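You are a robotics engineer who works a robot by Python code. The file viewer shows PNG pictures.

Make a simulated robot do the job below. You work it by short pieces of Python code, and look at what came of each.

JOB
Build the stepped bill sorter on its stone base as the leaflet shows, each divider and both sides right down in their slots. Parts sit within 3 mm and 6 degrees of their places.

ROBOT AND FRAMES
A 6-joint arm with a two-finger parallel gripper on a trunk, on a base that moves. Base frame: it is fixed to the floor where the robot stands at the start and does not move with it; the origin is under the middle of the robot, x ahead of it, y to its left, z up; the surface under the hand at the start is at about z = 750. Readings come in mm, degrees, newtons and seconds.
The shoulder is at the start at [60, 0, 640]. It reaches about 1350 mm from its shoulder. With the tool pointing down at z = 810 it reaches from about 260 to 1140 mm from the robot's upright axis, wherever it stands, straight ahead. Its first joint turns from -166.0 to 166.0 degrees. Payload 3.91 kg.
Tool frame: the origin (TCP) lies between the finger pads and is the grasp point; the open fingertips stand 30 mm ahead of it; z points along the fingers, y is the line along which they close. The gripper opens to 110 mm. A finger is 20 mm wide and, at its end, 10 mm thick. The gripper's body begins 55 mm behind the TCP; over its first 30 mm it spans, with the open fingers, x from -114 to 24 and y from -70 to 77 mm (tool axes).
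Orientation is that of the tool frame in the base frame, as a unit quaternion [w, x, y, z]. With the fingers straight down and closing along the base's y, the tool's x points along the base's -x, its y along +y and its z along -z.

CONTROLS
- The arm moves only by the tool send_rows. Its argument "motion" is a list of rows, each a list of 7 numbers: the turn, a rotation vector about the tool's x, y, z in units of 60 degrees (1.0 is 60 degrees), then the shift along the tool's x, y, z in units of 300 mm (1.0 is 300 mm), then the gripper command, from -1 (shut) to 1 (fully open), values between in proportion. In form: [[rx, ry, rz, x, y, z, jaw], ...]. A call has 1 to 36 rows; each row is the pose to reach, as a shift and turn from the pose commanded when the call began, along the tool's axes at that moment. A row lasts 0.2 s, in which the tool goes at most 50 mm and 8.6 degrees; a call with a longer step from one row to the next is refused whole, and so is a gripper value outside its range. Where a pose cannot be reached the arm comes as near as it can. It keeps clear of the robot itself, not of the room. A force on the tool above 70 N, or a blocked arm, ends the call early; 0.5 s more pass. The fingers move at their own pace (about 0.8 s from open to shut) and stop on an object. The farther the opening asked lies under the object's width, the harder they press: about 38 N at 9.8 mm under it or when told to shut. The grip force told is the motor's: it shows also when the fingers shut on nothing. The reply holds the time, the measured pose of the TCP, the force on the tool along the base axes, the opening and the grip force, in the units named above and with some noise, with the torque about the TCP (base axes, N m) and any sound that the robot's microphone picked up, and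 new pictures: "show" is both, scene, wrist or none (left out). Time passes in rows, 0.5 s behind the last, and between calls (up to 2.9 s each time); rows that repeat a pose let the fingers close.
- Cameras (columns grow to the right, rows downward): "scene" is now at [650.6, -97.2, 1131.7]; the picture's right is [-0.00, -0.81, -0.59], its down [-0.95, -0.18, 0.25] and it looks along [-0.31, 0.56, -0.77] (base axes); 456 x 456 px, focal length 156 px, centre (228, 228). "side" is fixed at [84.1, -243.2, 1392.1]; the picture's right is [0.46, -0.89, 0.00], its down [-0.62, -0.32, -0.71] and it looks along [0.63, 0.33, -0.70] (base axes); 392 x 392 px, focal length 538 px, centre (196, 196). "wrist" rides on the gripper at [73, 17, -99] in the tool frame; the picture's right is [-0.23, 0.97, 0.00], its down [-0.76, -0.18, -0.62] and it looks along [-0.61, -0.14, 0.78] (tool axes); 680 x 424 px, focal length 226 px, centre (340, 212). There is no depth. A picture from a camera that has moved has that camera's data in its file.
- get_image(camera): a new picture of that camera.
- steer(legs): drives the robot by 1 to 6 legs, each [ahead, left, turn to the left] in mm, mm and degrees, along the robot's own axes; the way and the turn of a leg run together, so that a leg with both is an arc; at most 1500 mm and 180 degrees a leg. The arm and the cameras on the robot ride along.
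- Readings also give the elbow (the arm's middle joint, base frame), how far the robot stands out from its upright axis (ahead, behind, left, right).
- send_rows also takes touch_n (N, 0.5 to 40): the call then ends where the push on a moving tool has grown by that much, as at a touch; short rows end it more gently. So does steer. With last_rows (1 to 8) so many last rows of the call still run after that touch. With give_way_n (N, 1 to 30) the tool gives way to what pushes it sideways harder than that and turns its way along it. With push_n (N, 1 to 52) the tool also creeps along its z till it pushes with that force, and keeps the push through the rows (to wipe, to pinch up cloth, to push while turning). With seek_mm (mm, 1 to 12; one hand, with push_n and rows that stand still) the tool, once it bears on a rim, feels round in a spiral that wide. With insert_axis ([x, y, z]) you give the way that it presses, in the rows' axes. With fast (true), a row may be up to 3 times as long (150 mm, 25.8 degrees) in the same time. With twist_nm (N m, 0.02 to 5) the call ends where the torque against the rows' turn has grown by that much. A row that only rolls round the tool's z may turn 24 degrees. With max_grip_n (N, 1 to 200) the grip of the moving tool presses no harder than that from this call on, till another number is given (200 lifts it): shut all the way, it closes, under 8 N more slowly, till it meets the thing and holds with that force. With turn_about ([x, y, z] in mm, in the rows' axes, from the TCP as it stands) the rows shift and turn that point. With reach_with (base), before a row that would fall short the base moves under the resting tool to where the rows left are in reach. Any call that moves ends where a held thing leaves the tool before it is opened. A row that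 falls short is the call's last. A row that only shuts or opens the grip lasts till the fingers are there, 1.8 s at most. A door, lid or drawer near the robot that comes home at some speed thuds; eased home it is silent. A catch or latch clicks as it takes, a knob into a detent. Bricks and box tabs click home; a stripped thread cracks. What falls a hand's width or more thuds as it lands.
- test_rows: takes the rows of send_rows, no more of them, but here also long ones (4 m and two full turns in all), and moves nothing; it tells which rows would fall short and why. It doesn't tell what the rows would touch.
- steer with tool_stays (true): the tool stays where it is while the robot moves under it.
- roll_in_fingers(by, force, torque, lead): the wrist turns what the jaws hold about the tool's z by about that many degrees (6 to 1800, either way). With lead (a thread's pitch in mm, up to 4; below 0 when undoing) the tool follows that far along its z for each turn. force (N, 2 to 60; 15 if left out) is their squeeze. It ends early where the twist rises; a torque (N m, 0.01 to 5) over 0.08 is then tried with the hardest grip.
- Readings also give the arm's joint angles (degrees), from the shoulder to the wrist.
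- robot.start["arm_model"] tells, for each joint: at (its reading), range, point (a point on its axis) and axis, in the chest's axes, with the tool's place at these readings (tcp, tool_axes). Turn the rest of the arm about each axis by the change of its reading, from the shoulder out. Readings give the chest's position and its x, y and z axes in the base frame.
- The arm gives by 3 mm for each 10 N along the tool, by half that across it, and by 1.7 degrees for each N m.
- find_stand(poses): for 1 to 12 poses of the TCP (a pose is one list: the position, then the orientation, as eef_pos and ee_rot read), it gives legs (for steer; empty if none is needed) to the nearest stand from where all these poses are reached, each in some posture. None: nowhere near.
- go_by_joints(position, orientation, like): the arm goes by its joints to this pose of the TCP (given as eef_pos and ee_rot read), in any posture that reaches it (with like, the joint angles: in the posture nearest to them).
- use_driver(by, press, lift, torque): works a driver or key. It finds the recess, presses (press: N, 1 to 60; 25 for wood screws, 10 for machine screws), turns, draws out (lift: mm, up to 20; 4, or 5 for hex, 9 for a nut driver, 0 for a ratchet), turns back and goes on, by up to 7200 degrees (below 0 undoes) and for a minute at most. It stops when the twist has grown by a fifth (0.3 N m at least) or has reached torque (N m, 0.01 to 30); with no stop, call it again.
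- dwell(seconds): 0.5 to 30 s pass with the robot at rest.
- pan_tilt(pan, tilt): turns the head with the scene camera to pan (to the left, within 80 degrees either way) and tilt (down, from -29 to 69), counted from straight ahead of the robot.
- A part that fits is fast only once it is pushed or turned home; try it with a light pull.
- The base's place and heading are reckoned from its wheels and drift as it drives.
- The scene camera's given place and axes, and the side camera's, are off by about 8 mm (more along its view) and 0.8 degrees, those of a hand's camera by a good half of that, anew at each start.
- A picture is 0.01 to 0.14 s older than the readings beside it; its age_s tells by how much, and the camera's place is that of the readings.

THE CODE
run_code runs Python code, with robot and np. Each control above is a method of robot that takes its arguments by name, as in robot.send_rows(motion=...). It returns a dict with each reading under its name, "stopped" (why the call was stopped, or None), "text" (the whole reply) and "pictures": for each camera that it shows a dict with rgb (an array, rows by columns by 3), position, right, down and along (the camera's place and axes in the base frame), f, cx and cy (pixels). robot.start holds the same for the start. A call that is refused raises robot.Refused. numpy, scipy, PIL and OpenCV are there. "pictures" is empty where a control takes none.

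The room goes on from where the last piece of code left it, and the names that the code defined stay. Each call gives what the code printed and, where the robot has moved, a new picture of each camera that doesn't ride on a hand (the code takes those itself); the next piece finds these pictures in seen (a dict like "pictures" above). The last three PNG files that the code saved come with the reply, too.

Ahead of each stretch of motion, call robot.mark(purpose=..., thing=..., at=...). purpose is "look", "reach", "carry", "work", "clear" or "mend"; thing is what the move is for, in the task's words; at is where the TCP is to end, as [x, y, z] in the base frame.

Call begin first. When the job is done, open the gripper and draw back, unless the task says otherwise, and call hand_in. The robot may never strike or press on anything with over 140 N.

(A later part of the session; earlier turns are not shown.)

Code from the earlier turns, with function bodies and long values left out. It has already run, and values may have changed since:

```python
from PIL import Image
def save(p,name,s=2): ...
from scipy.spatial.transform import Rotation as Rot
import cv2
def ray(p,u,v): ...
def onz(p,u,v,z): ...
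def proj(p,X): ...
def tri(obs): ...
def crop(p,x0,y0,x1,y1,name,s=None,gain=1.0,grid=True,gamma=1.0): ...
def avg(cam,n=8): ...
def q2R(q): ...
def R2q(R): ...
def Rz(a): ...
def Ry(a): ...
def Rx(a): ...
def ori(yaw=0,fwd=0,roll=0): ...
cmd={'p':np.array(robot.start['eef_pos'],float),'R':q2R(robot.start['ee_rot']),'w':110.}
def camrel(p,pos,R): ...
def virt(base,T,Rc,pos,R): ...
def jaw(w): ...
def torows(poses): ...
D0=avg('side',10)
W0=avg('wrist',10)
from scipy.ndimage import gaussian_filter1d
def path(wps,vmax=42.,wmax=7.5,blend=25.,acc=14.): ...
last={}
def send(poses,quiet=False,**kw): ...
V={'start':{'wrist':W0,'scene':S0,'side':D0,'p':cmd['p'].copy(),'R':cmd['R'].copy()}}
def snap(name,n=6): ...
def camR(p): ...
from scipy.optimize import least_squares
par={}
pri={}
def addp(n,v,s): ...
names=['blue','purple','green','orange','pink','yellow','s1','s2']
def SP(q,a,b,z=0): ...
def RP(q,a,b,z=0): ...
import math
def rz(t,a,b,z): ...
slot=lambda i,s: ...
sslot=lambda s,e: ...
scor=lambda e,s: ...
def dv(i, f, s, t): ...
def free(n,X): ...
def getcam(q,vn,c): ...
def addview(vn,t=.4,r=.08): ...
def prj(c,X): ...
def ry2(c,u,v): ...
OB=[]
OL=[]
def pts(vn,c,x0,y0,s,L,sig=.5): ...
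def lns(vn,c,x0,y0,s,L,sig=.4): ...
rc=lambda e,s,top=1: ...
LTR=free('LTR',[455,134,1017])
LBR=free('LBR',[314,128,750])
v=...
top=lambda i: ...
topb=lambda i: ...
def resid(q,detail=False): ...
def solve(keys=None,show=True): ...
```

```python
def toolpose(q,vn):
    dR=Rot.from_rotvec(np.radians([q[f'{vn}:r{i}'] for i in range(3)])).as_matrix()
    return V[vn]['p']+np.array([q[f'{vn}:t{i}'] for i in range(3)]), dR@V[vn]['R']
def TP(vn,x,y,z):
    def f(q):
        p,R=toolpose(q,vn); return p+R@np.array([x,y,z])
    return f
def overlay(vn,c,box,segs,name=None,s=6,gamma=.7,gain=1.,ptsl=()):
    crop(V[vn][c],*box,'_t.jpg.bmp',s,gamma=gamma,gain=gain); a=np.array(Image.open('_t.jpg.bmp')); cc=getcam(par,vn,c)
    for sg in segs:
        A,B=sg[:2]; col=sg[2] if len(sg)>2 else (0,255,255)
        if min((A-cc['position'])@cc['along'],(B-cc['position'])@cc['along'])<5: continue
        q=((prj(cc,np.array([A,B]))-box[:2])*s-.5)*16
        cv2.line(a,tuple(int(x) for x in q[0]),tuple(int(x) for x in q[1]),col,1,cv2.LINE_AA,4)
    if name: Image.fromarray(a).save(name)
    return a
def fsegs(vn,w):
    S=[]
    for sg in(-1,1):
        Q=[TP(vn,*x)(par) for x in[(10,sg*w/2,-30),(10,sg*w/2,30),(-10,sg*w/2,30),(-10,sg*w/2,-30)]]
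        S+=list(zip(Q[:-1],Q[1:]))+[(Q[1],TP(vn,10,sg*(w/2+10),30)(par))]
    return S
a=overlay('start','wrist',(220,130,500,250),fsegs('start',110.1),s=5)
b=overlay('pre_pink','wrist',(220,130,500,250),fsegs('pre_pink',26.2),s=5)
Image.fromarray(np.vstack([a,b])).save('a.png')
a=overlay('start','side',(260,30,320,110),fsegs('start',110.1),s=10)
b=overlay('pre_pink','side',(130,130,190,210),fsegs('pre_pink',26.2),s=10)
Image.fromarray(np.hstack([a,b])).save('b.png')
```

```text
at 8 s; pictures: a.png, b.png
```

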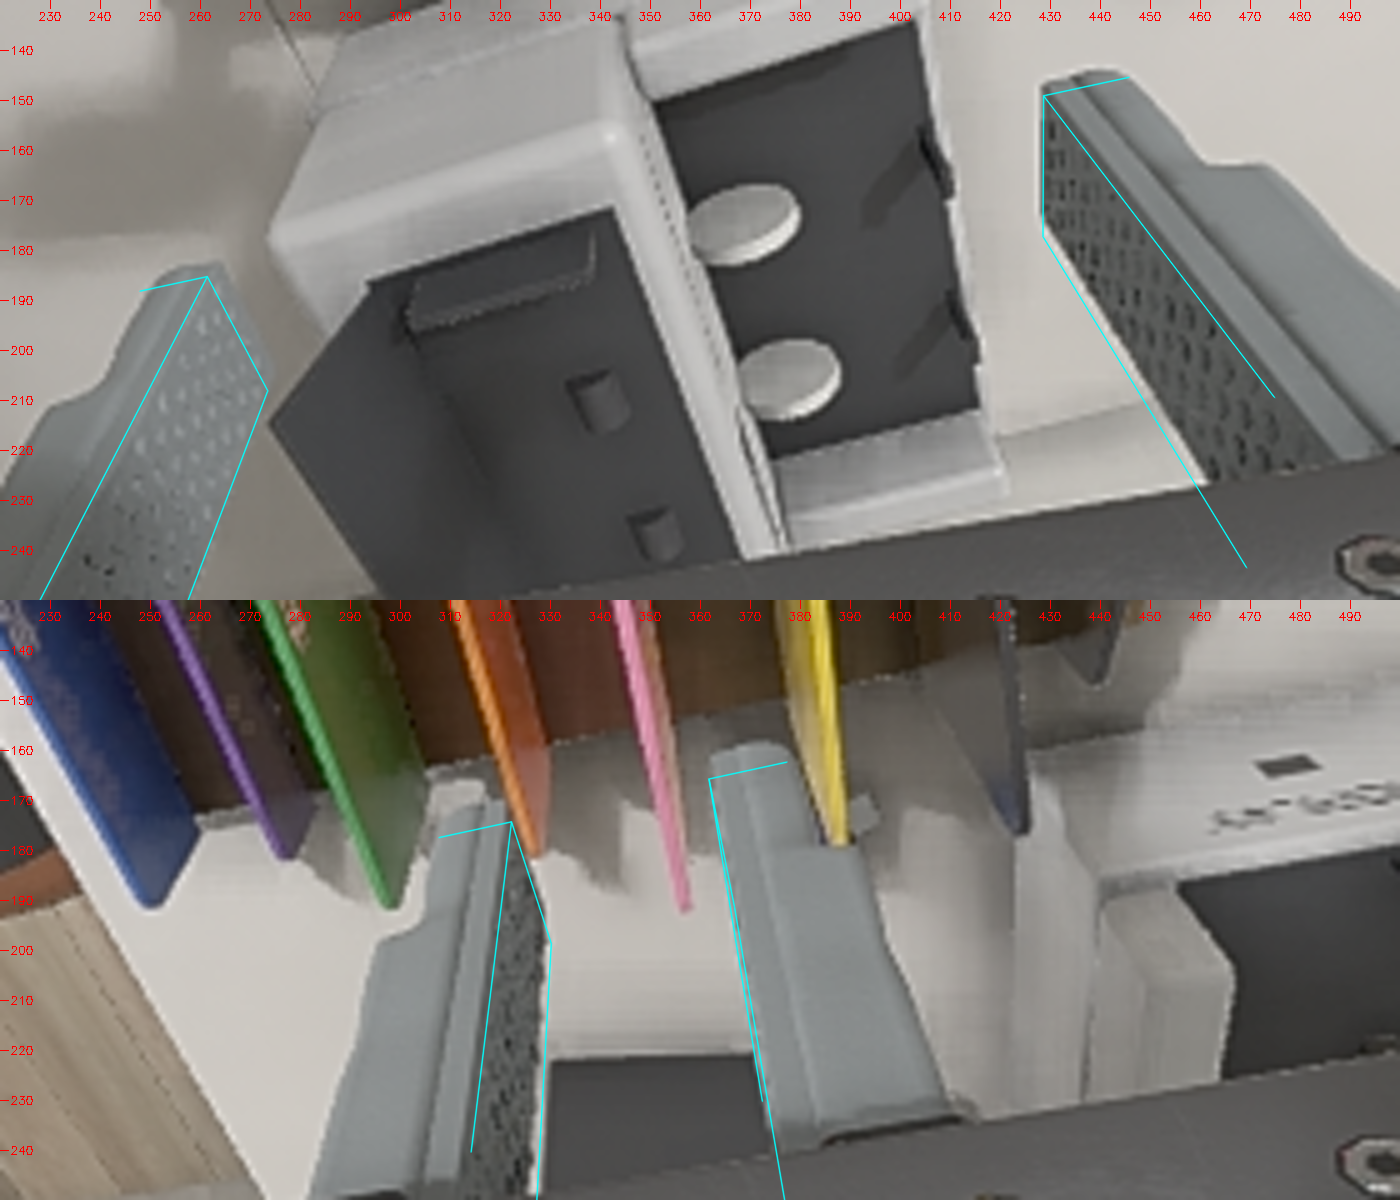

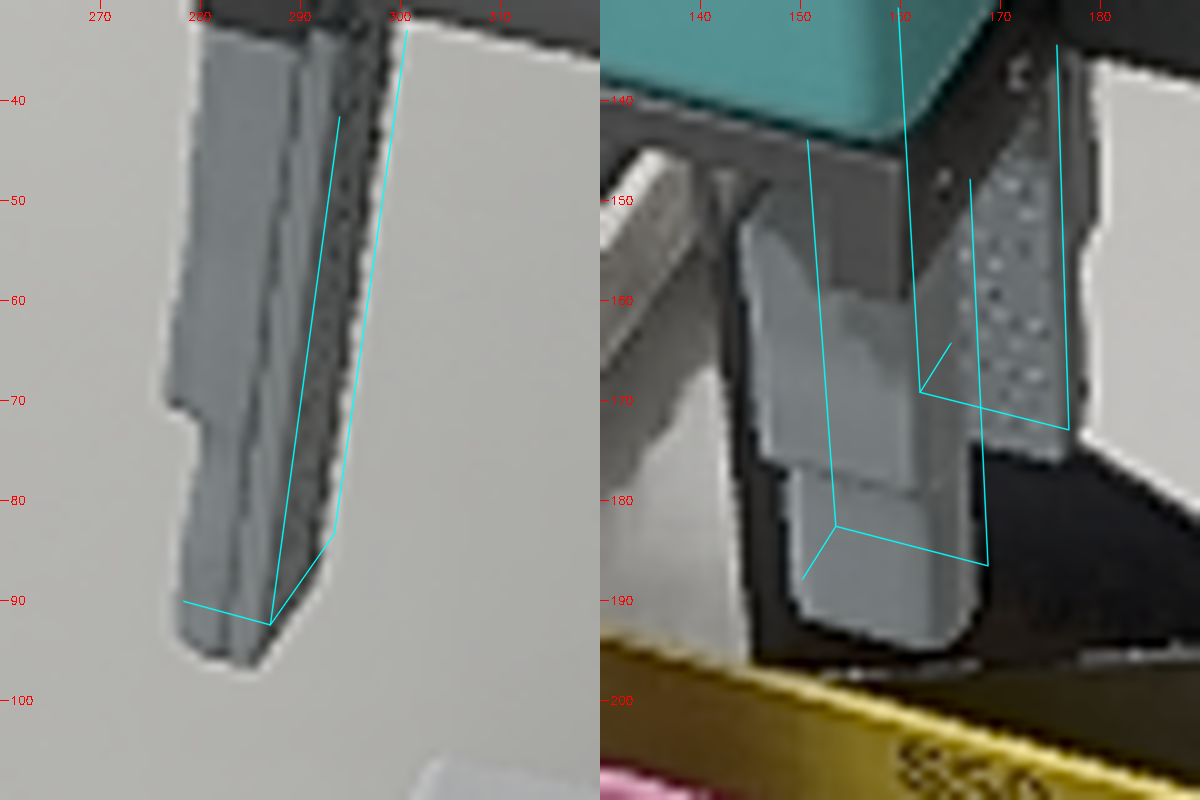

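```python
pts('start','wrist',220,130,5,[(TP('start',10,55,30),1041,85),(TP('start',-10,55,30),1042,222),(TP('start',10,-55,30),217,258),(TP('start',-10,-55,30),270,374)],1.0)
pts('pre_pink','wrist',220,10,5,[(TP('pre_pink',10,13.1,30),708,753),(TP('pre_pink',10,-13.1,30),510,794),(TP('pre_pink',-10,-13.1,30),547,915)],1.0)
pts('start','side',260,30,10,[(TP('start',10,55,30),256,674),(TP('start',-10,55,30),322,578)],.8)
pts('pre_pink','side',70,130,10,[(TP('pre_pink',-10,13.1,30),1062,467)],.8)
pri['tz']=(750,2)
for c in ['wrist','side']: pri[c+'k']=(0,.002)
for c in ['wrist','side','scene']: pri[c+'f']=(0,.002)
sd=solve()
for i in range(6): print(names[i],RP(par,i*par['rp'],0,par[f'h{i}']))
inrack=lambda X:Rz(-par['ra'])@(X-RP(par,0,0))
print('leaflet edge in rack frame',inrack(LTR(par)),inrack(LBR(par)))
for c in ['wrist','scene']:
    for vn in V: 
        p,R=toolpose(par,vn); print(c,vn,R.T@(getcam(par,vn,c)['position']-p))
def tr(*L):
    A=np.zeros((3,3));b=np.zeros(3)
    for vn,c,u,v in L:
        o,d=ry2(getcam(par,vn,c),u,v); M=np.eye(3)-np.outer(d,d); A+=M;b+=M@o
    X=np.linalg.solve(A,b); return X,[prj(getcam(par,vn,c),X)-[u,v] for vn,c,u,v in L]
def onpl(vn,c,u,v,P0,n):
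    o,d=ry2(getcam(par,vn,c),u,v); return o+d*((np.array(P0)-o)@n)/(d@n)
print('bar top corner',tr(('start','side',40+1178/9,95+117/9),('pre_pink','scene',185+98/9,255+162/9)))
print('counter front wall top',tr(('pre_pink','side',805/3,552/3),('pre_pink','scene',858/3,478/3)))
print('counter top',tr(('pre_pink','side',1092/3,280/3),('pre_pink','scene',335/3,245/3)))
print('LTL',tr(('leaf','scene',246,105),('start','scene',222/2.5,622/2.5)))
nr=rz(par['ra'],1,0,0)
for i,L in [(6,[('start','side',40+745/4,90+412/4),('start','wrist',350+522/6,516/6),('start','wrist',350+1102/6,214/6),('start','wrist',350+408/6,447/6),('start','wrist',350+1020/6,210/6),('pre_pink','scene',928/3,917/3),('leaf','wrist',20+608/5,990/5)]),(7,[('start','side',40+914/9,95+538/9),('start','wrist',350+1275/6,432/6),('start','wrist',350+452/6,612/6),('start','wrist',350+420/6,585/6),('start','wrist',350+1000/6,374/6),('start','side',40+770/4,90+478/4)])]:
    for l in L: print(i,l[:2],inrack(onpl(*l,RP(par,i*par['rp'],0),nr)))
```

```text
cost 105.88962134499735 296
wristt0=-3.172±0.40  wristr0=0.125±0.12  wristt1=1.294±0.48  wristr1=-0.178±0.10  wristt2=-7.999±0.79  wristr2=0.127±0.09  wristk=-0.001±0.00  wristf=-0.000±0.00  scenet0=-3.895±1.37  scener0=0.822±0.16  scenet1=-5.046±1.04  scener1=-0.662±0.18  scenet2=-5.340±1.08  scener2=-0.428±0.12  scenek=-0.004±0.00  scenef=0.001±0.00  sidet0=-1.193±2.04  sider0=-0.072±0.12  sidet1=4.858±1.52  sider1=-0.087±0.17  sidet2=-0.712±1.90  sider2=0.095±0.10  sidek=0.000±0.00  sidef=0.000±0.00  sx=655.134±0.95  sy=291.221±1.66  sz=774.912±1.42  sa=7.886±0.15  sp=27.080±0.15  sl=60.560±0.32  so=83.503±0.48  sh=60.682±0.41  sc=-0.123±0.35  sX=92.029±0.48  sY=96.756±0.52  rx=351.795±0.57  ry=17.871±0.46  rz=771.294±0.81  ra=5.772±0.11  rp=36.091±0.12  dw=79.569±0.21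  th=2.503±0.35  rY=73.501±0.26  rX0=-21.445±0.34  rX1=273.560±0.79  tz=749.507±0.97  ew=68.000±10.00  h0=45.458±0.71  h1=34.360±0.78  h2=70.423±0.72  h3=58.629±0.79  h4=94.572±0.71  h5=83.276±0.81  l0=0.412±0.41  l1=-0.178±0.52  l2=0.136±0.25  l3=0.160±0.30  l4=-0.126±0.20  l5=-0.222±0.26  l6=-0.000±1.50  l7=0.000±1.50  LTR_0=456.586±0.83  LTR_1=142.943±0.66  LTR_2=1013.895±0.78  LBR_0=307.645±0.77  LBR_1=129.138±0.69  LBR_2=753.646±1.32  LTL_0=411.000±100.00  LTL_1=540.000±100.00  LTL_2=1017.000±100.00
('pre_pink', 'scene', 'p', 371, 200, array([ 1.46, -0.3 ]))
('start', 'wrist', 'p', 428, 147, array([-1.13, -1.46]))
('start', 'wrist', 'p', 428, 174, array([-1.39, -0.89]))
('pre_pink', 'wrist', 'p', 362, 161, array([-0.08,  1.26]))
('pre_pink', 'wrist', 'p', 322, 169, array([0.7 , 1.49]))
('pre_pink', 'wrist', 'p', 329, 193, array([1.04, 1.56]))
blue [351.79  17.87 816.75]
purple [387.7   21.5  805.65]
green [423.61  25.13 841.72]
orange [459.52  28.76 829.92]
pink [495.43  32.39 865.87]
yellow [531.33  36.02 854.57]
leaflet edge in rack frame [116.84 113.9  242.6 ] [-32.73 115.14 -17.65]
wrist start [  75.48   15.1  -105.47]
wrist leaf [  76.96   15.   -105.21]
wrist pre_pink [  77.35   14.67 -105.18]
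scene start [-85.64  61.66 -50.85]
scene leaf [-85.22  60.76 -51.61]
scene pre_pink [-84.54  61.57 -51.45]
bar top corner (array([796.72, 183.03, 801.09]), [array([ 0.  , -0.08]), array([ 0.06, -0.02])])
counter front wall top (array([617.88, -75.27, 866.31]), [array([-1.92,  0.37]), array([-1.09, -2.98])])
counter top (array([ 833.51, -146.54,  913.9 ]), [array([-0.13, -0.86]), array([ 1.11, -0.3 ])])
LTL (array([ 427.61,  562.85, 1024.8 ]), [array([ -3.5 , -13.48]), array([4.64, 1.42])])
6 ('start', 'side') [216.54 -72.86  96.45]
6 ('start', 'wrist') [216.54 -75.63  97.82]
6 ('start', 'wrist') [216.54  76.23  26.65]
6 ('start', 'wrist') [216.54 -73.65   1.92]
6 ('start', 'wrist') [216.54  77.91  -6.37]
6 ('pre_pink', 'scene') [216.54  77.83  24.72]
6 ('leaf', 'wrist') [216.54 -73.54  92.77]
7 ('start', 'side') [252.64  75.31  91.45]
7 ('start', 'wrist') [252.64  73.56  93.53]
7 ('start', 'wrist') [252.64 -74.01  29.65]
7 ('start', 'wrist') [252.64 -73.72  -1.94]
7 ('start', 'wrist') [252.64  78.06  -7.05]
7 ('start', 'side') [252.64 -72.87  28.82]
at 8 s; pictures: none, as the robot has not moved
```

```python
OFF=-10.;UP=5.
def gpose(i): return RP(par,i*par['rp'],OFF,par[f'h{i}']+UP),ori(par['ra']-90)
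g,Rg=gpose(4)
robot.mark(purpose='reach',thing='pink $100 divider',at=g.tolist())
ps=path([(g+[0,0,45],Rg,20),(g,Rg,20)],blend=15,vmax=25,acc=8)
send(ps,True)
v=snap('g_pink',6);addview('g_pink')
def dsegs(i):
    Q=[dv(i,0,-1,0)(par),dv(i,0,-1,1)(par),dv(i,0,1,1)(par),dv(i,0,1,0)(par)]
    return list(zip(Q,Q[1:]+Q[:1]))
overlay('g_pink','wrist',(130,0,560,280),fsegs('g_pink',last['grip_width'])+sum([dsegs(i) for i in range(6)],[]),'a.png',3)
```

```text
stop: None | t 9.9 pos [498.2, 22.4, 872.4] err [ 1.77 -0.04  1.53] rot err [ 0.08  0.08 -0.02] F [0.4, 0.0, -0.4] M [0.01, -0.04, 0.0] w 19.8 0.1 []
at 10 s; pictures: scene, side, a.png
```

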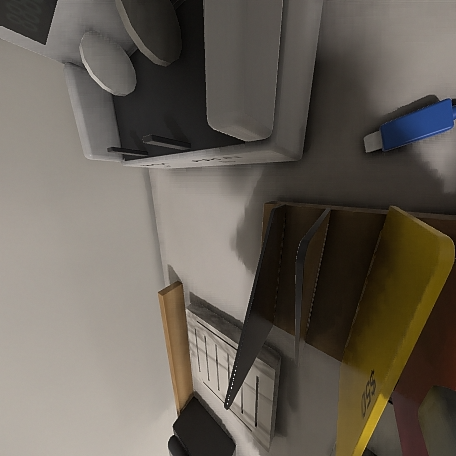

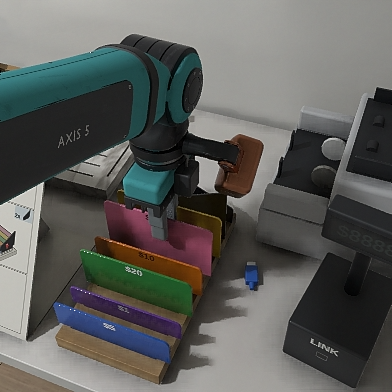

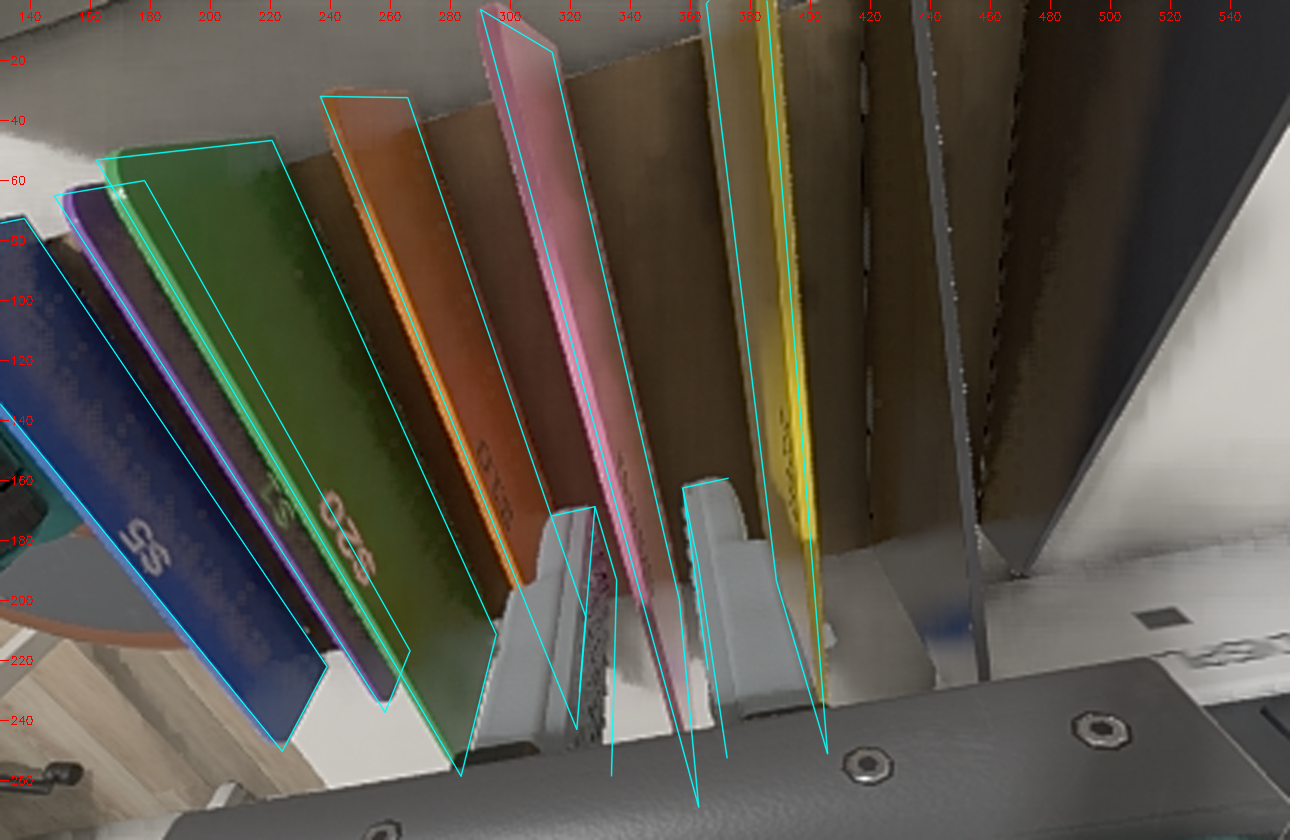

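```python
from scipy.ndimage import map_coordinates
MT={};MR={}
for c in ['wrist','scene']:
    L=[camrel(V[vn][c],V[vn]['p'],V[vn]['R']) for vn in ['leaf','pre_pink','g_pink']]
    MT[c]=np.mean([l[0] for l in L],0); MR[c]=Rot.from_matrix([l[1] for l in L]).mean().as_matrix(); print(c,[l[0] for l in L])
def fuse(vn):
    v=V[vn]
    if 'p0' not in v: v['p0'],v['R0']=v['p'],v['R']
    R=Rot.from_matrix([v['R0']]+[camR(v[c])@MR[c].T for c in MT]).mean().as_matrix()
    L=[v['p0']]+[v[c]['position']-R@MT[c] for c in MT]
    v['p'],v['R']=np.mean(L,0),R
    return np.array(L)-v['p']
for vn in V: print(vn,fuse(vn).ravel())
def getcam(q,vn,c):
    p=V[vn][c]
    if c=='side':
        if 'M' not in p: p['M']=camR(p)
        M,pos=p['M'],p['position']
    else:
        tp,R=toolpose(q,vn); M=R@MR[c]; pos=tp+R@MT[c]
    pos=pos+M@np.array([q[f'{c}t{i}'] for i in range(3)])
    M=M@Rot.from_rotvec(np.radians([q[f'{c}r{i}'] for i in range(3)])).as_matrix()
    return dict(position=pos,M=M,right=M[:,0],down=M[:,1],along=M[:,2],f=p['f']*(1+q[c+'f']),cx=p['cx'],cy=p['cy'],k=q[c+'k'],rgb=p['rgb'])
def snap(name,n=6):
    V[name]={c:avg(c,n) for c in ['wrist','scene','side']}
    V[name]['p']=np.array(last['eef_pos']);V[name]['R']=q2R(last['ee_rot']);V[name]['cmd']=dict(cmd)
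    fuse(name);addview(name,.5,.1)
    return V[name]
def measure(vn,c,A,B,kind,t0=.1,t1=.9,n=3,hw=5,chan=None):
    """kind: dark/bright ridge centre, or edge. returns image points"""
    cc=getcam(par,vn,c); img=cc['rgb'].astype(np.float32); H,W=img.shape[:2]; out=[]
    ts=np.linspace(t0,t1,n+1)
    for ta,tb in zip(ts[:-1],ts[1:]):
        a,b=prj(cc,np.array([A+(B-A)*ta,A+(B-A)*tb])); L=np.hypot(*(b-a)); d=(b-a)/L; nn=np.array([-d[1],d[0]])
        if min(a.min(),b.min())<2 or max(a[0],b[0])>W-2 or max(a[1],b[1])>H-2: continue
        s=np.linspace(0,L,int(L*2)+2); o=np.arange(-hw,hw+.01,.1)
        G=a+s[:,None,None]*d+o[None,:,None]*nn-.5
        pr=np.stack([map_coordinates(img[...,k],[G[...,1],G[...,0]],order=1,mode='nearest').mean(0) for k in range(3)],1)
        if kind=='edge':
            g=np.gradient(gaussian_filter1d(pr,4,axis=0,mode='nearest'),axis=0); g=np.linalg.norm(g,axis=1) if chan is None else np.abs(g@np.array(chan,float))
            k=g.argmax(); sl=slice(max(k-10,0),k+11); w=np.clip(g[sl]-g[k]*.5,0,None); x=(w*o[sl]).sum()/w.sum(); wd=g[k]*10
        else:
            y=pr.mean(1) if chan is None else pr@np.array(chan,float)
            if kind=='dark': y=-y
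            k=10+y[10:-10].argmax(); l=(y[k]+np.median(y[:max(k-25,8)]))/2; r=(y[k]+np.median(y[min(k+25,len(y)-8):]))/2
            i=k
            while i>0 and y[i]>l:i-=1
            j=k
            while j<len(y)-1 and y[j]>r:j+=1
            x=(o[i]+o[j])/2; wd=o[j]-o[i]-.1
        out.append(((a+b)/2+x*nn,x,wd))
    return out
def addline(vn,c,f1,f2,kind,sig=.35,**kw):
    m=measure(vn,c,f1(par),f2(par),kind,**kw)
    for uv,x,wd in m: OL.append((vn,c,f1,f2,uv[0],uv[1],sig))
    return [(round(float(x),1),round(float(w),1)) for _,x,w in m]
pts('g_pink','wrist',130,0,3,[(dv(0,1,1,0),25,214),(dv(2,1,1,0),275,137),(dv(3,1,1,0),409,91),(dv(4,1,1,0),557,46),(dv(0,1,-1,0),330,664),(dv(2,1,-1,0),499,631)],.6)
for i,(a,b) in {1:(.15,.6),2:(.1,.5),3:(.2,.55),4:(.25,.5)}.items(): print(i,addline('g_pink','wrist',dv(i,0,1,1),dv(i,0,-1,1),'bright',t0=a,t1=b,hw=7,n=2,sig=.5))
sd=solve()
def intool(vn,X):
    p,R=toolpose(par,vn); return R.T@(X-p)
print([intool('g_pink',dv(4,0,s,t)(par)) for s in(1,-1) for t in(0,1)])
print(toolpose(par,'g_pink')[0],cmd['p'])
```

```text
wrist [array([ 72.36,  17.16, -98.15]), array([ 72.75,  16.86, -98.13]), array([ 72.7 ,  15.92, -98.71])]
scene [array([-78.78,  59.72, -46.46]), array([-78.1 ,  60.53, -46.29]), array([-78.52,  59.76, -46.5 ])]
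start [-0.79 -0.41  0.21  0.83  0.31  0.21 -0.05  0.11 -0.42]
leaf [-0.13 -0.06 -0.04  0.04  0.28 -0.1   0.09 -0.22  0.14]
pre_pink [-0.24 -0.19  0.12 -0.05 -0.05 -0.06  0.29  0.25 -0.06]
g_pink [ 0.28  0.04 -0.13 -0.21  0.11  0.2  -0.06 -0.15 -0.07]
1 [(-0.4, 3.4), (-0.2, 3.1)]
2 [(-0.3, 4.2), (-0.1, 3.4)]
3 [(0.1, 4.3), (0.1, 3.8)]
4 [(-0.2, 5.7), (-0.3, 5.2)]
cost 98.94095876985632 316
wristt0=-2.471±0.39  wristr0=0.174±0.11  wristt1=1.904±0.43  wristr1=-0.229±0.09  wristt2=-7.503±0.74  wristr2=0.156±0.09  wristk=-0.001±0.00  wristf=-0.001±0.00  scenet0=-4.409±1.35  scener0=0.847±0.16  scenet1=-5.399±1.02  scener1=-0.586±0.18  scenet2=-4.839±1.07  scener2=-0.356±0.12  scenek=-0.003±0.00  scenef=0.001±0.00  sidet0=-1.950±2.02  sider0=-0.110±0.12  sidet1=4.168±1.50  sider1=-0.020±0.16  sidet2=-0.758±1.89  sider2=0.107±0.10  sidek=0.000±0.00  sidef=0.000±0.00  sx=655.795±0.87  sy=291.199±1.60  sz=774.529±1.37  sa=7.834±0.15  sp=27.086±0.15  sl=60.565±0.32  so=83.511±0.47  sh=60.682±0.41  sc=-0.113±0.35  sX=92.045±0.47  sY=96.767±0.52  rx=352.072±0.51  ry=18.009±0.41  rz=771.196±0.73  ra=5.727±0.11  rp=36.120±0.11  dw=79.538±0.20  th=2.532±0.33  rY=73.534±0.26  rX0=-21.482±0.33  rX1=273.624±0.76  tz=749.419±0.92  ew=68.000±10.00  h0=45.485±0.67  h1=34.247±0.61  h2=70.427±0.59  h3=58.744±0.70  h4=94.523±0.68  h5=83.282±0.79  l0=0.428±0.40  l1=-0.116±0.46  l2=0.153±0.22  l3=0.115±0.25  l4=-0.095±0.17  l5=-0.244±0.23  l6=-0.000±1.50  l7=0.000±1.50  LTR_0=457.148±0.81  LTR_1=143.283±0.63  LTR_2=1013.864±0.76  LBR_0=307.928±0.73  LBR_1=129.371±0.66  LBR_2=753.495±1.29  LTL_0=411.000±100.00  LTL_1=540.000±100.00  LTL_2=1017.000±100.00
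('pre_pink', 'scene', 'p', 371, 200, array([ 1.29, -0.2 ]))
('start', 'wrist', 'p', 274, 205, array([ 1.59, -0.25]))
[array([ 89.64,  -0.75, 101.55]), array([89.8 , -0.95,  7.02]), array([-69.44,  -1.15, 101.27]), array([-69.28,  -1.35,   6.75])]
[497.88  22.31 872.59] [496.43  22.44 870.87]
at 10 s; pictures: none, as the robot has not moved
```

```python
p=cmd['p']+cmd['R']@np.array([0,-1.1,1.5])
send([(p,cmd['R'],12),(p,cmd['R'],0)])
v=snap('c_pink',6)
overlay('c_pink','wrist',(130,0,560,280),fsegs('c_pink',3)+sum([dsegs(i) for i in range(6)],[]),'a.png',3)
```

```text
t: 10.6
eef_pos: [497.5, 22.2, 871.2]
ee_rot: [-0.001, 0.671, 0.742, 0.0]
force: [-1.0, -0.6, 3.1]
moment: [-0.02, 0.12, 0.01]
grip_width: 1.9
grip_force: 38.0
joint angles: [-2.8, -13.4, 0.0, 124.1, 0.1, 69.3, 86.9]
elbow: [-33.2, -4.3, 1227.1]
joints allow a turn about the tool's z of: [80.0, -260.0]
robot x, y, heading: [-1.4, 4.3, 0.1]
stands out: [589.0, 305.0, 305.0, 305.0]
chest position: [61.7, -0.7, 639.9]
chest axes: [[1.0, 0.0, -0.0016], [0.0, 1.0, 0.0], [0.0016, 0.0, 1.0]]
head pan, tilt: [36.1, 17.8]
at 11 s; pictures: scene, side, a.png
```

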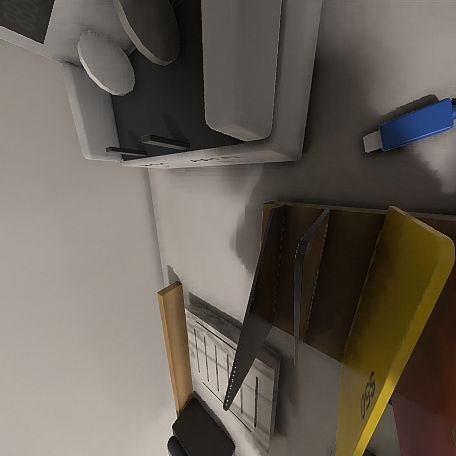

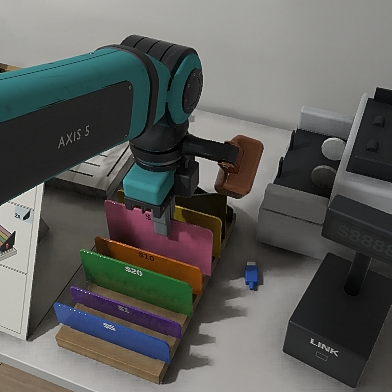

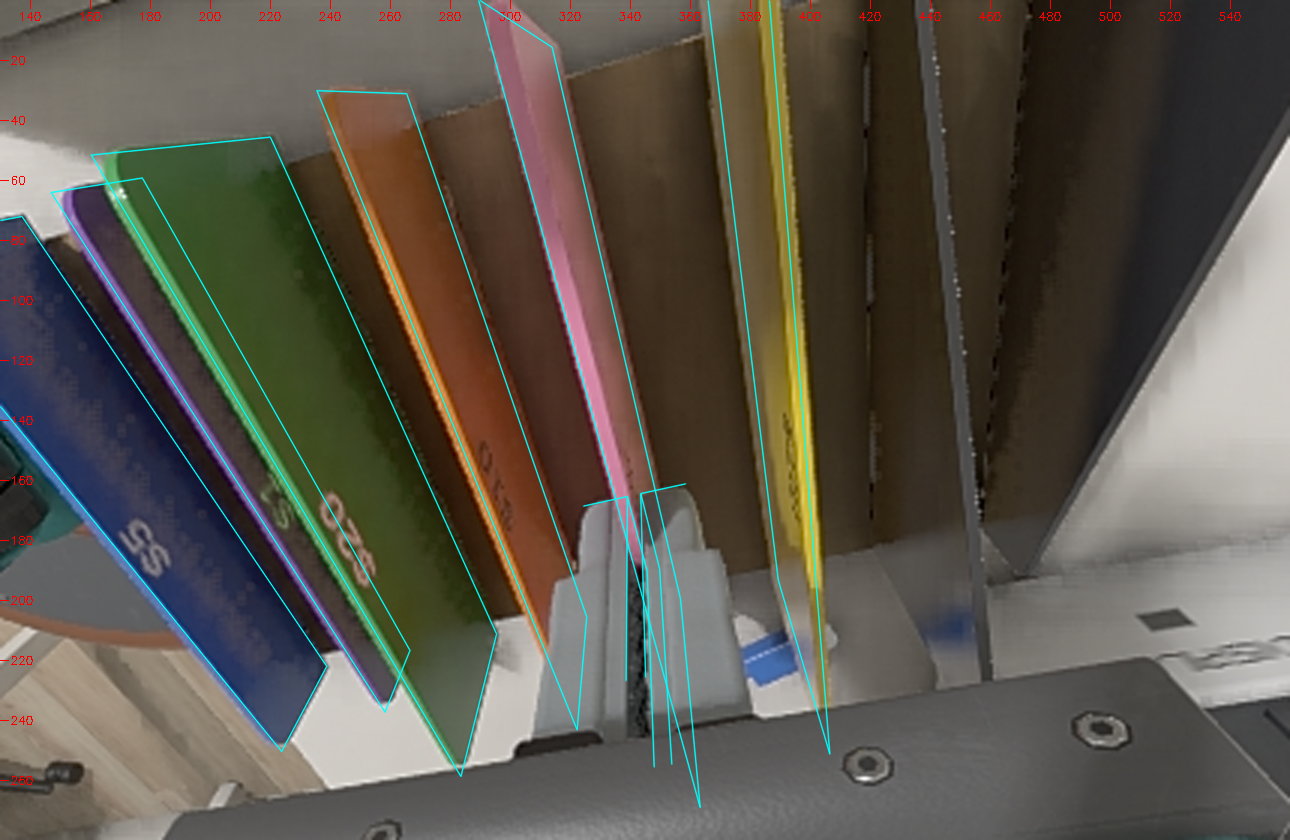

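```python
instone=lambda X:Rz(-par['sa'])@(X-SP(par,0,0))
Wl=[instone(onpl('start','scene',u/2.5,v/2.5,[0,0,750],np.array([0,0,1.]))) for u,v in[(850,66),(640,186),(450,296)]]
print(Wl)
assert min(w[0] for w in Wl)>67.7+105
BIAS=np.array([1.8,0,1.7])
def spose(i,z): return SP(par,(2.5-i)*par['sp'],OFF,z),ori(par['sa']-90)
h,Rh=spose(0,100+32)
p0=cmd['p'].copy()
ps=path([(p0+[0,0,60],cmd['R'],0),(p0+[0,0,152],cmd['R'],0),(np.r_[(p0*.45+h*.55)[:2]+[15,-15],p0[2]+152],Rh,0),(h-BIAS+[0,0,45],Rh,0),(h-BIAS,Rh,0)],blend=30,acc=7)
print(len(ps))
robot.mark(purpose='carry',thing='pink $100 divider',at=spose(0,100)[0].tolist())
send(ps,True)
v=snap('h_pink',8)
def stsegs():
    S=[(slot(i,1)(par),slot(i,-1)(par)) for i in range(6)]+[(sslot(s,1)(par),sslot(s,-1)(par)) for s in(1,-1)]
    Q=[scor(*e)(par) for e in[(1,1),(1,-1),(-1,-1),(-1,1)]]
    return S+list(zip(Q,Q[1:]+Q[:1]))
overlay('h_pink','wrist',(130,0,410,240),stsegs(),'a.png',5,gamma=1)
crop(v['wrist'],130,0,410,240,'b.png',5)
```

```text
[array([ 201.08, -360.04,  -24.53]), array([ 205.46, -205.1 ,  -24.53]), array([212.72,  76.19, -24.53])]
19
stop: None | t 15.3 pos [722.4, 291.3, 904.9] err [-0.04  0.78  0.07] rot err [-0.25  0.06  0.19] F [-0.4, -0.4, -0.4] M [0.0, 0.06, 0.02] w 1.9 38.6 []
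at 15 s; pictures: scene, side, a.png, b.png
```

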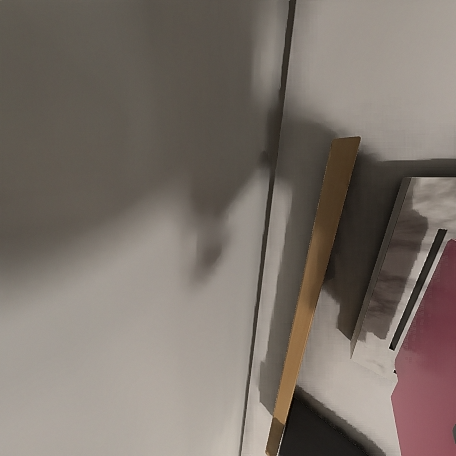

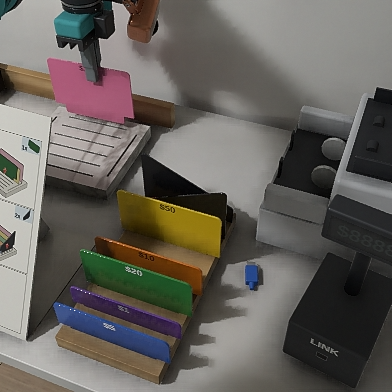

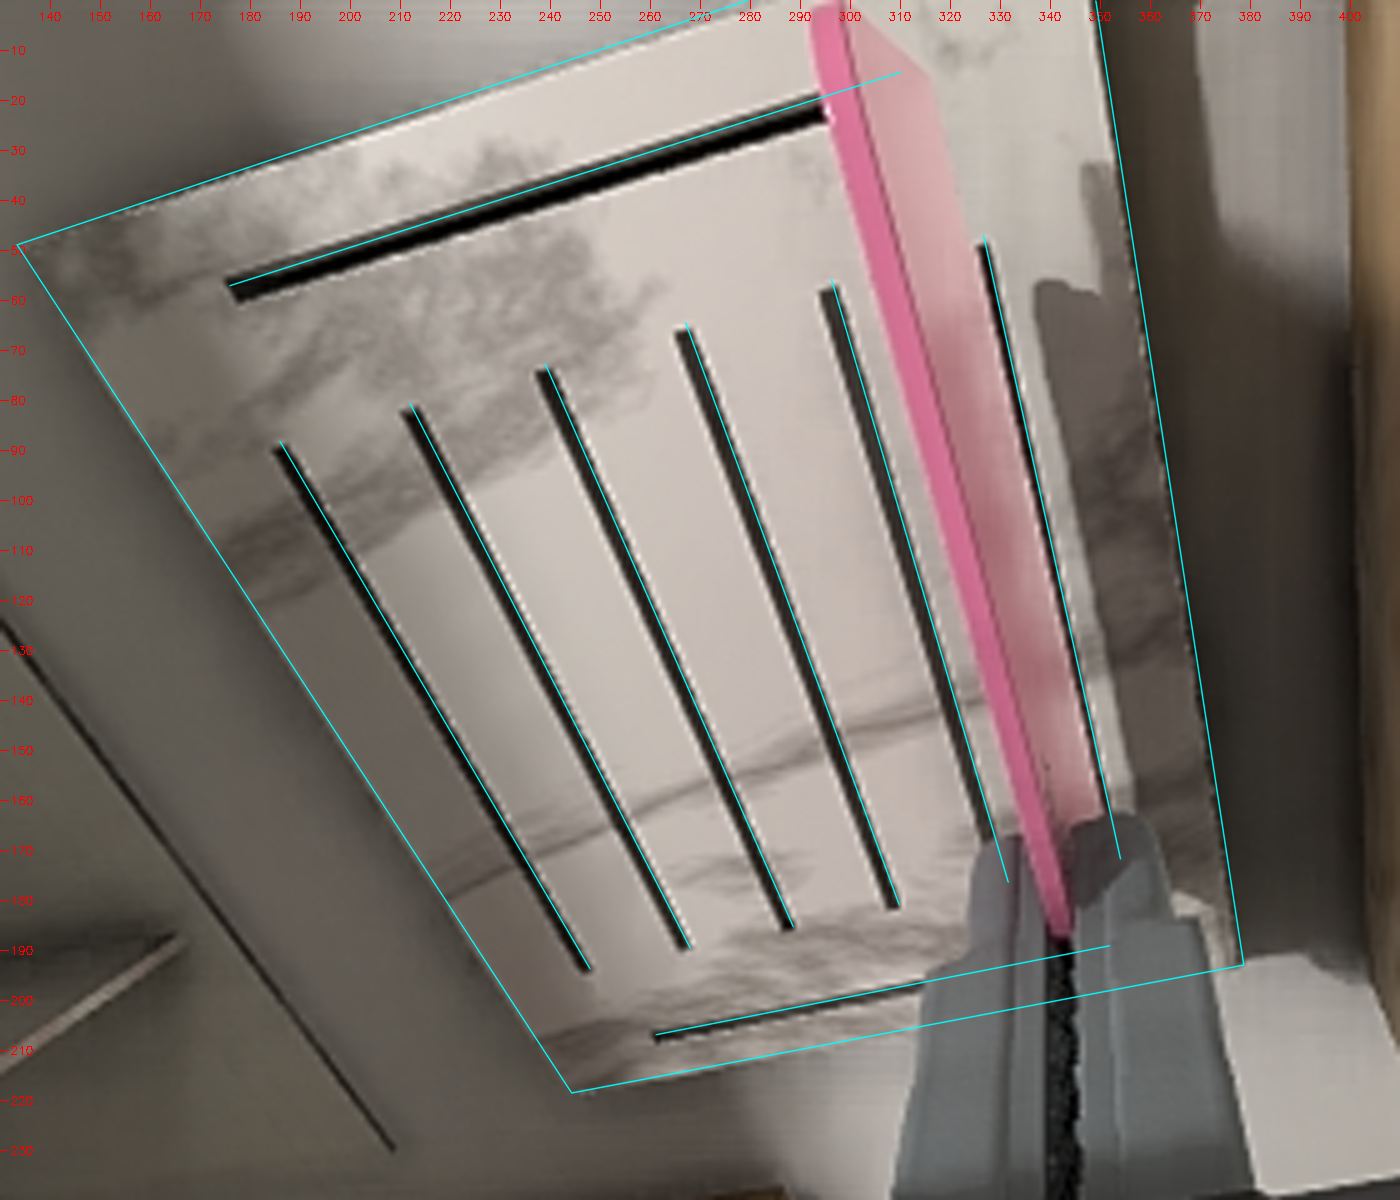

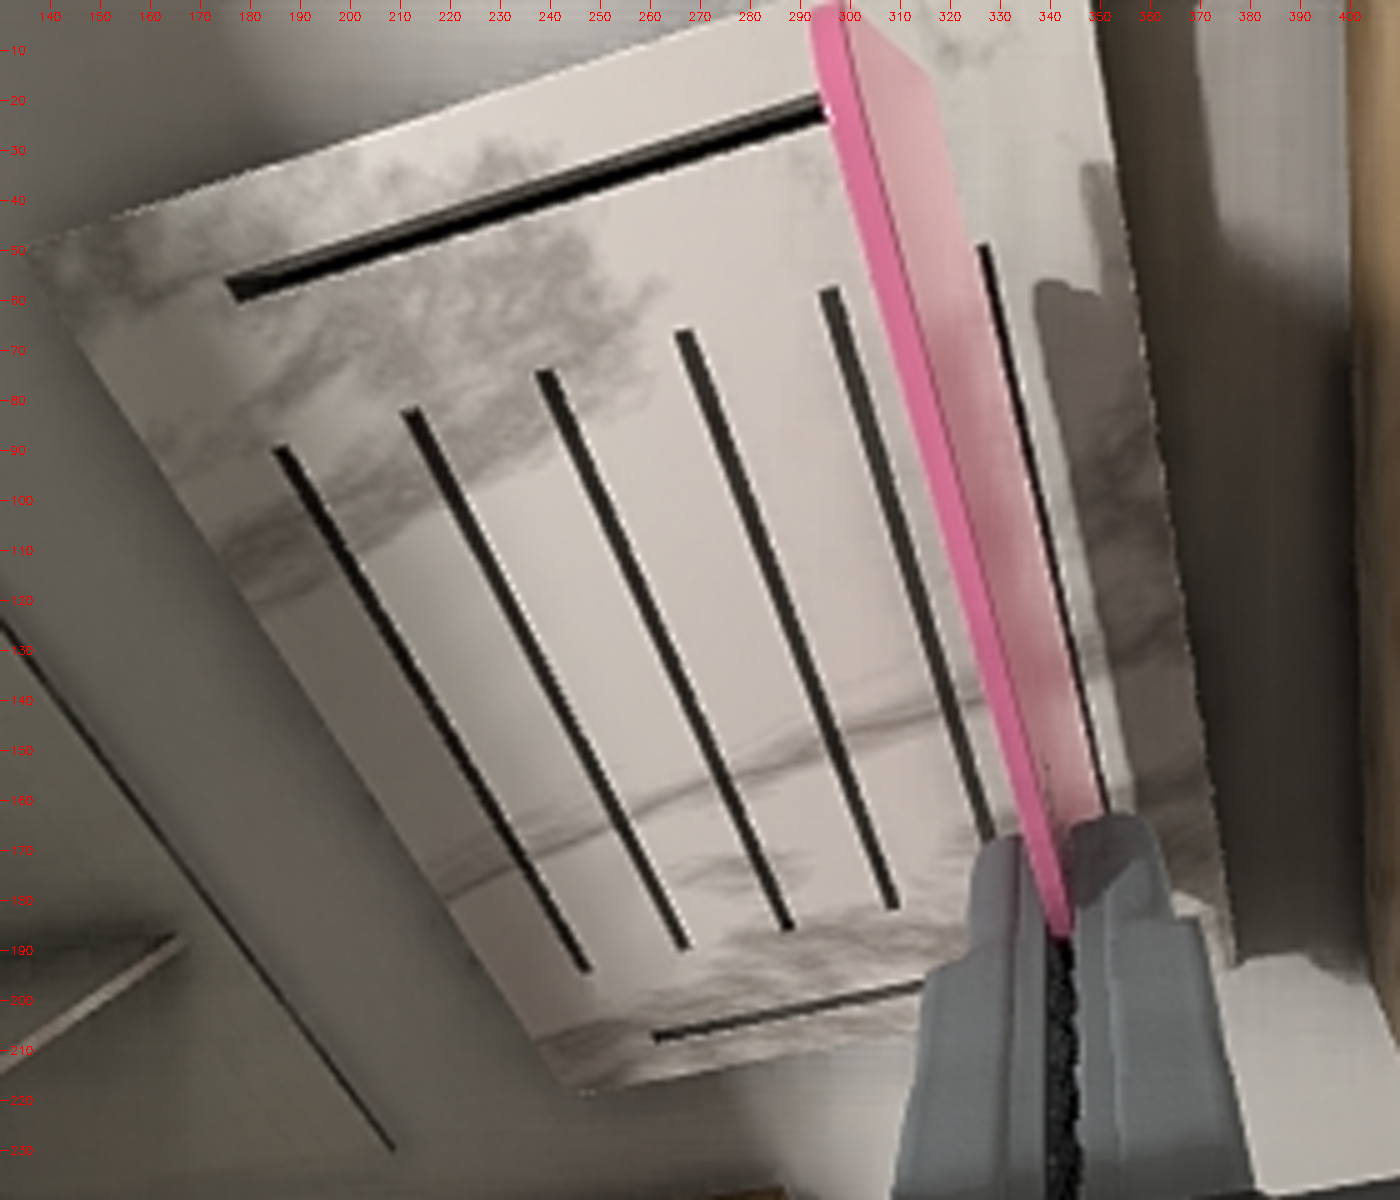

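```python
crop(v['scene'],336,165,456,425,'a.png',5,gamma=.8)
crop(v['side'],35,45,165,200,'b.png',8)
crop(v['wrist'],280,0,370,175,'c.png',8)
```

```text
at 15 s; pictures: a.png, b.png, c.png
```

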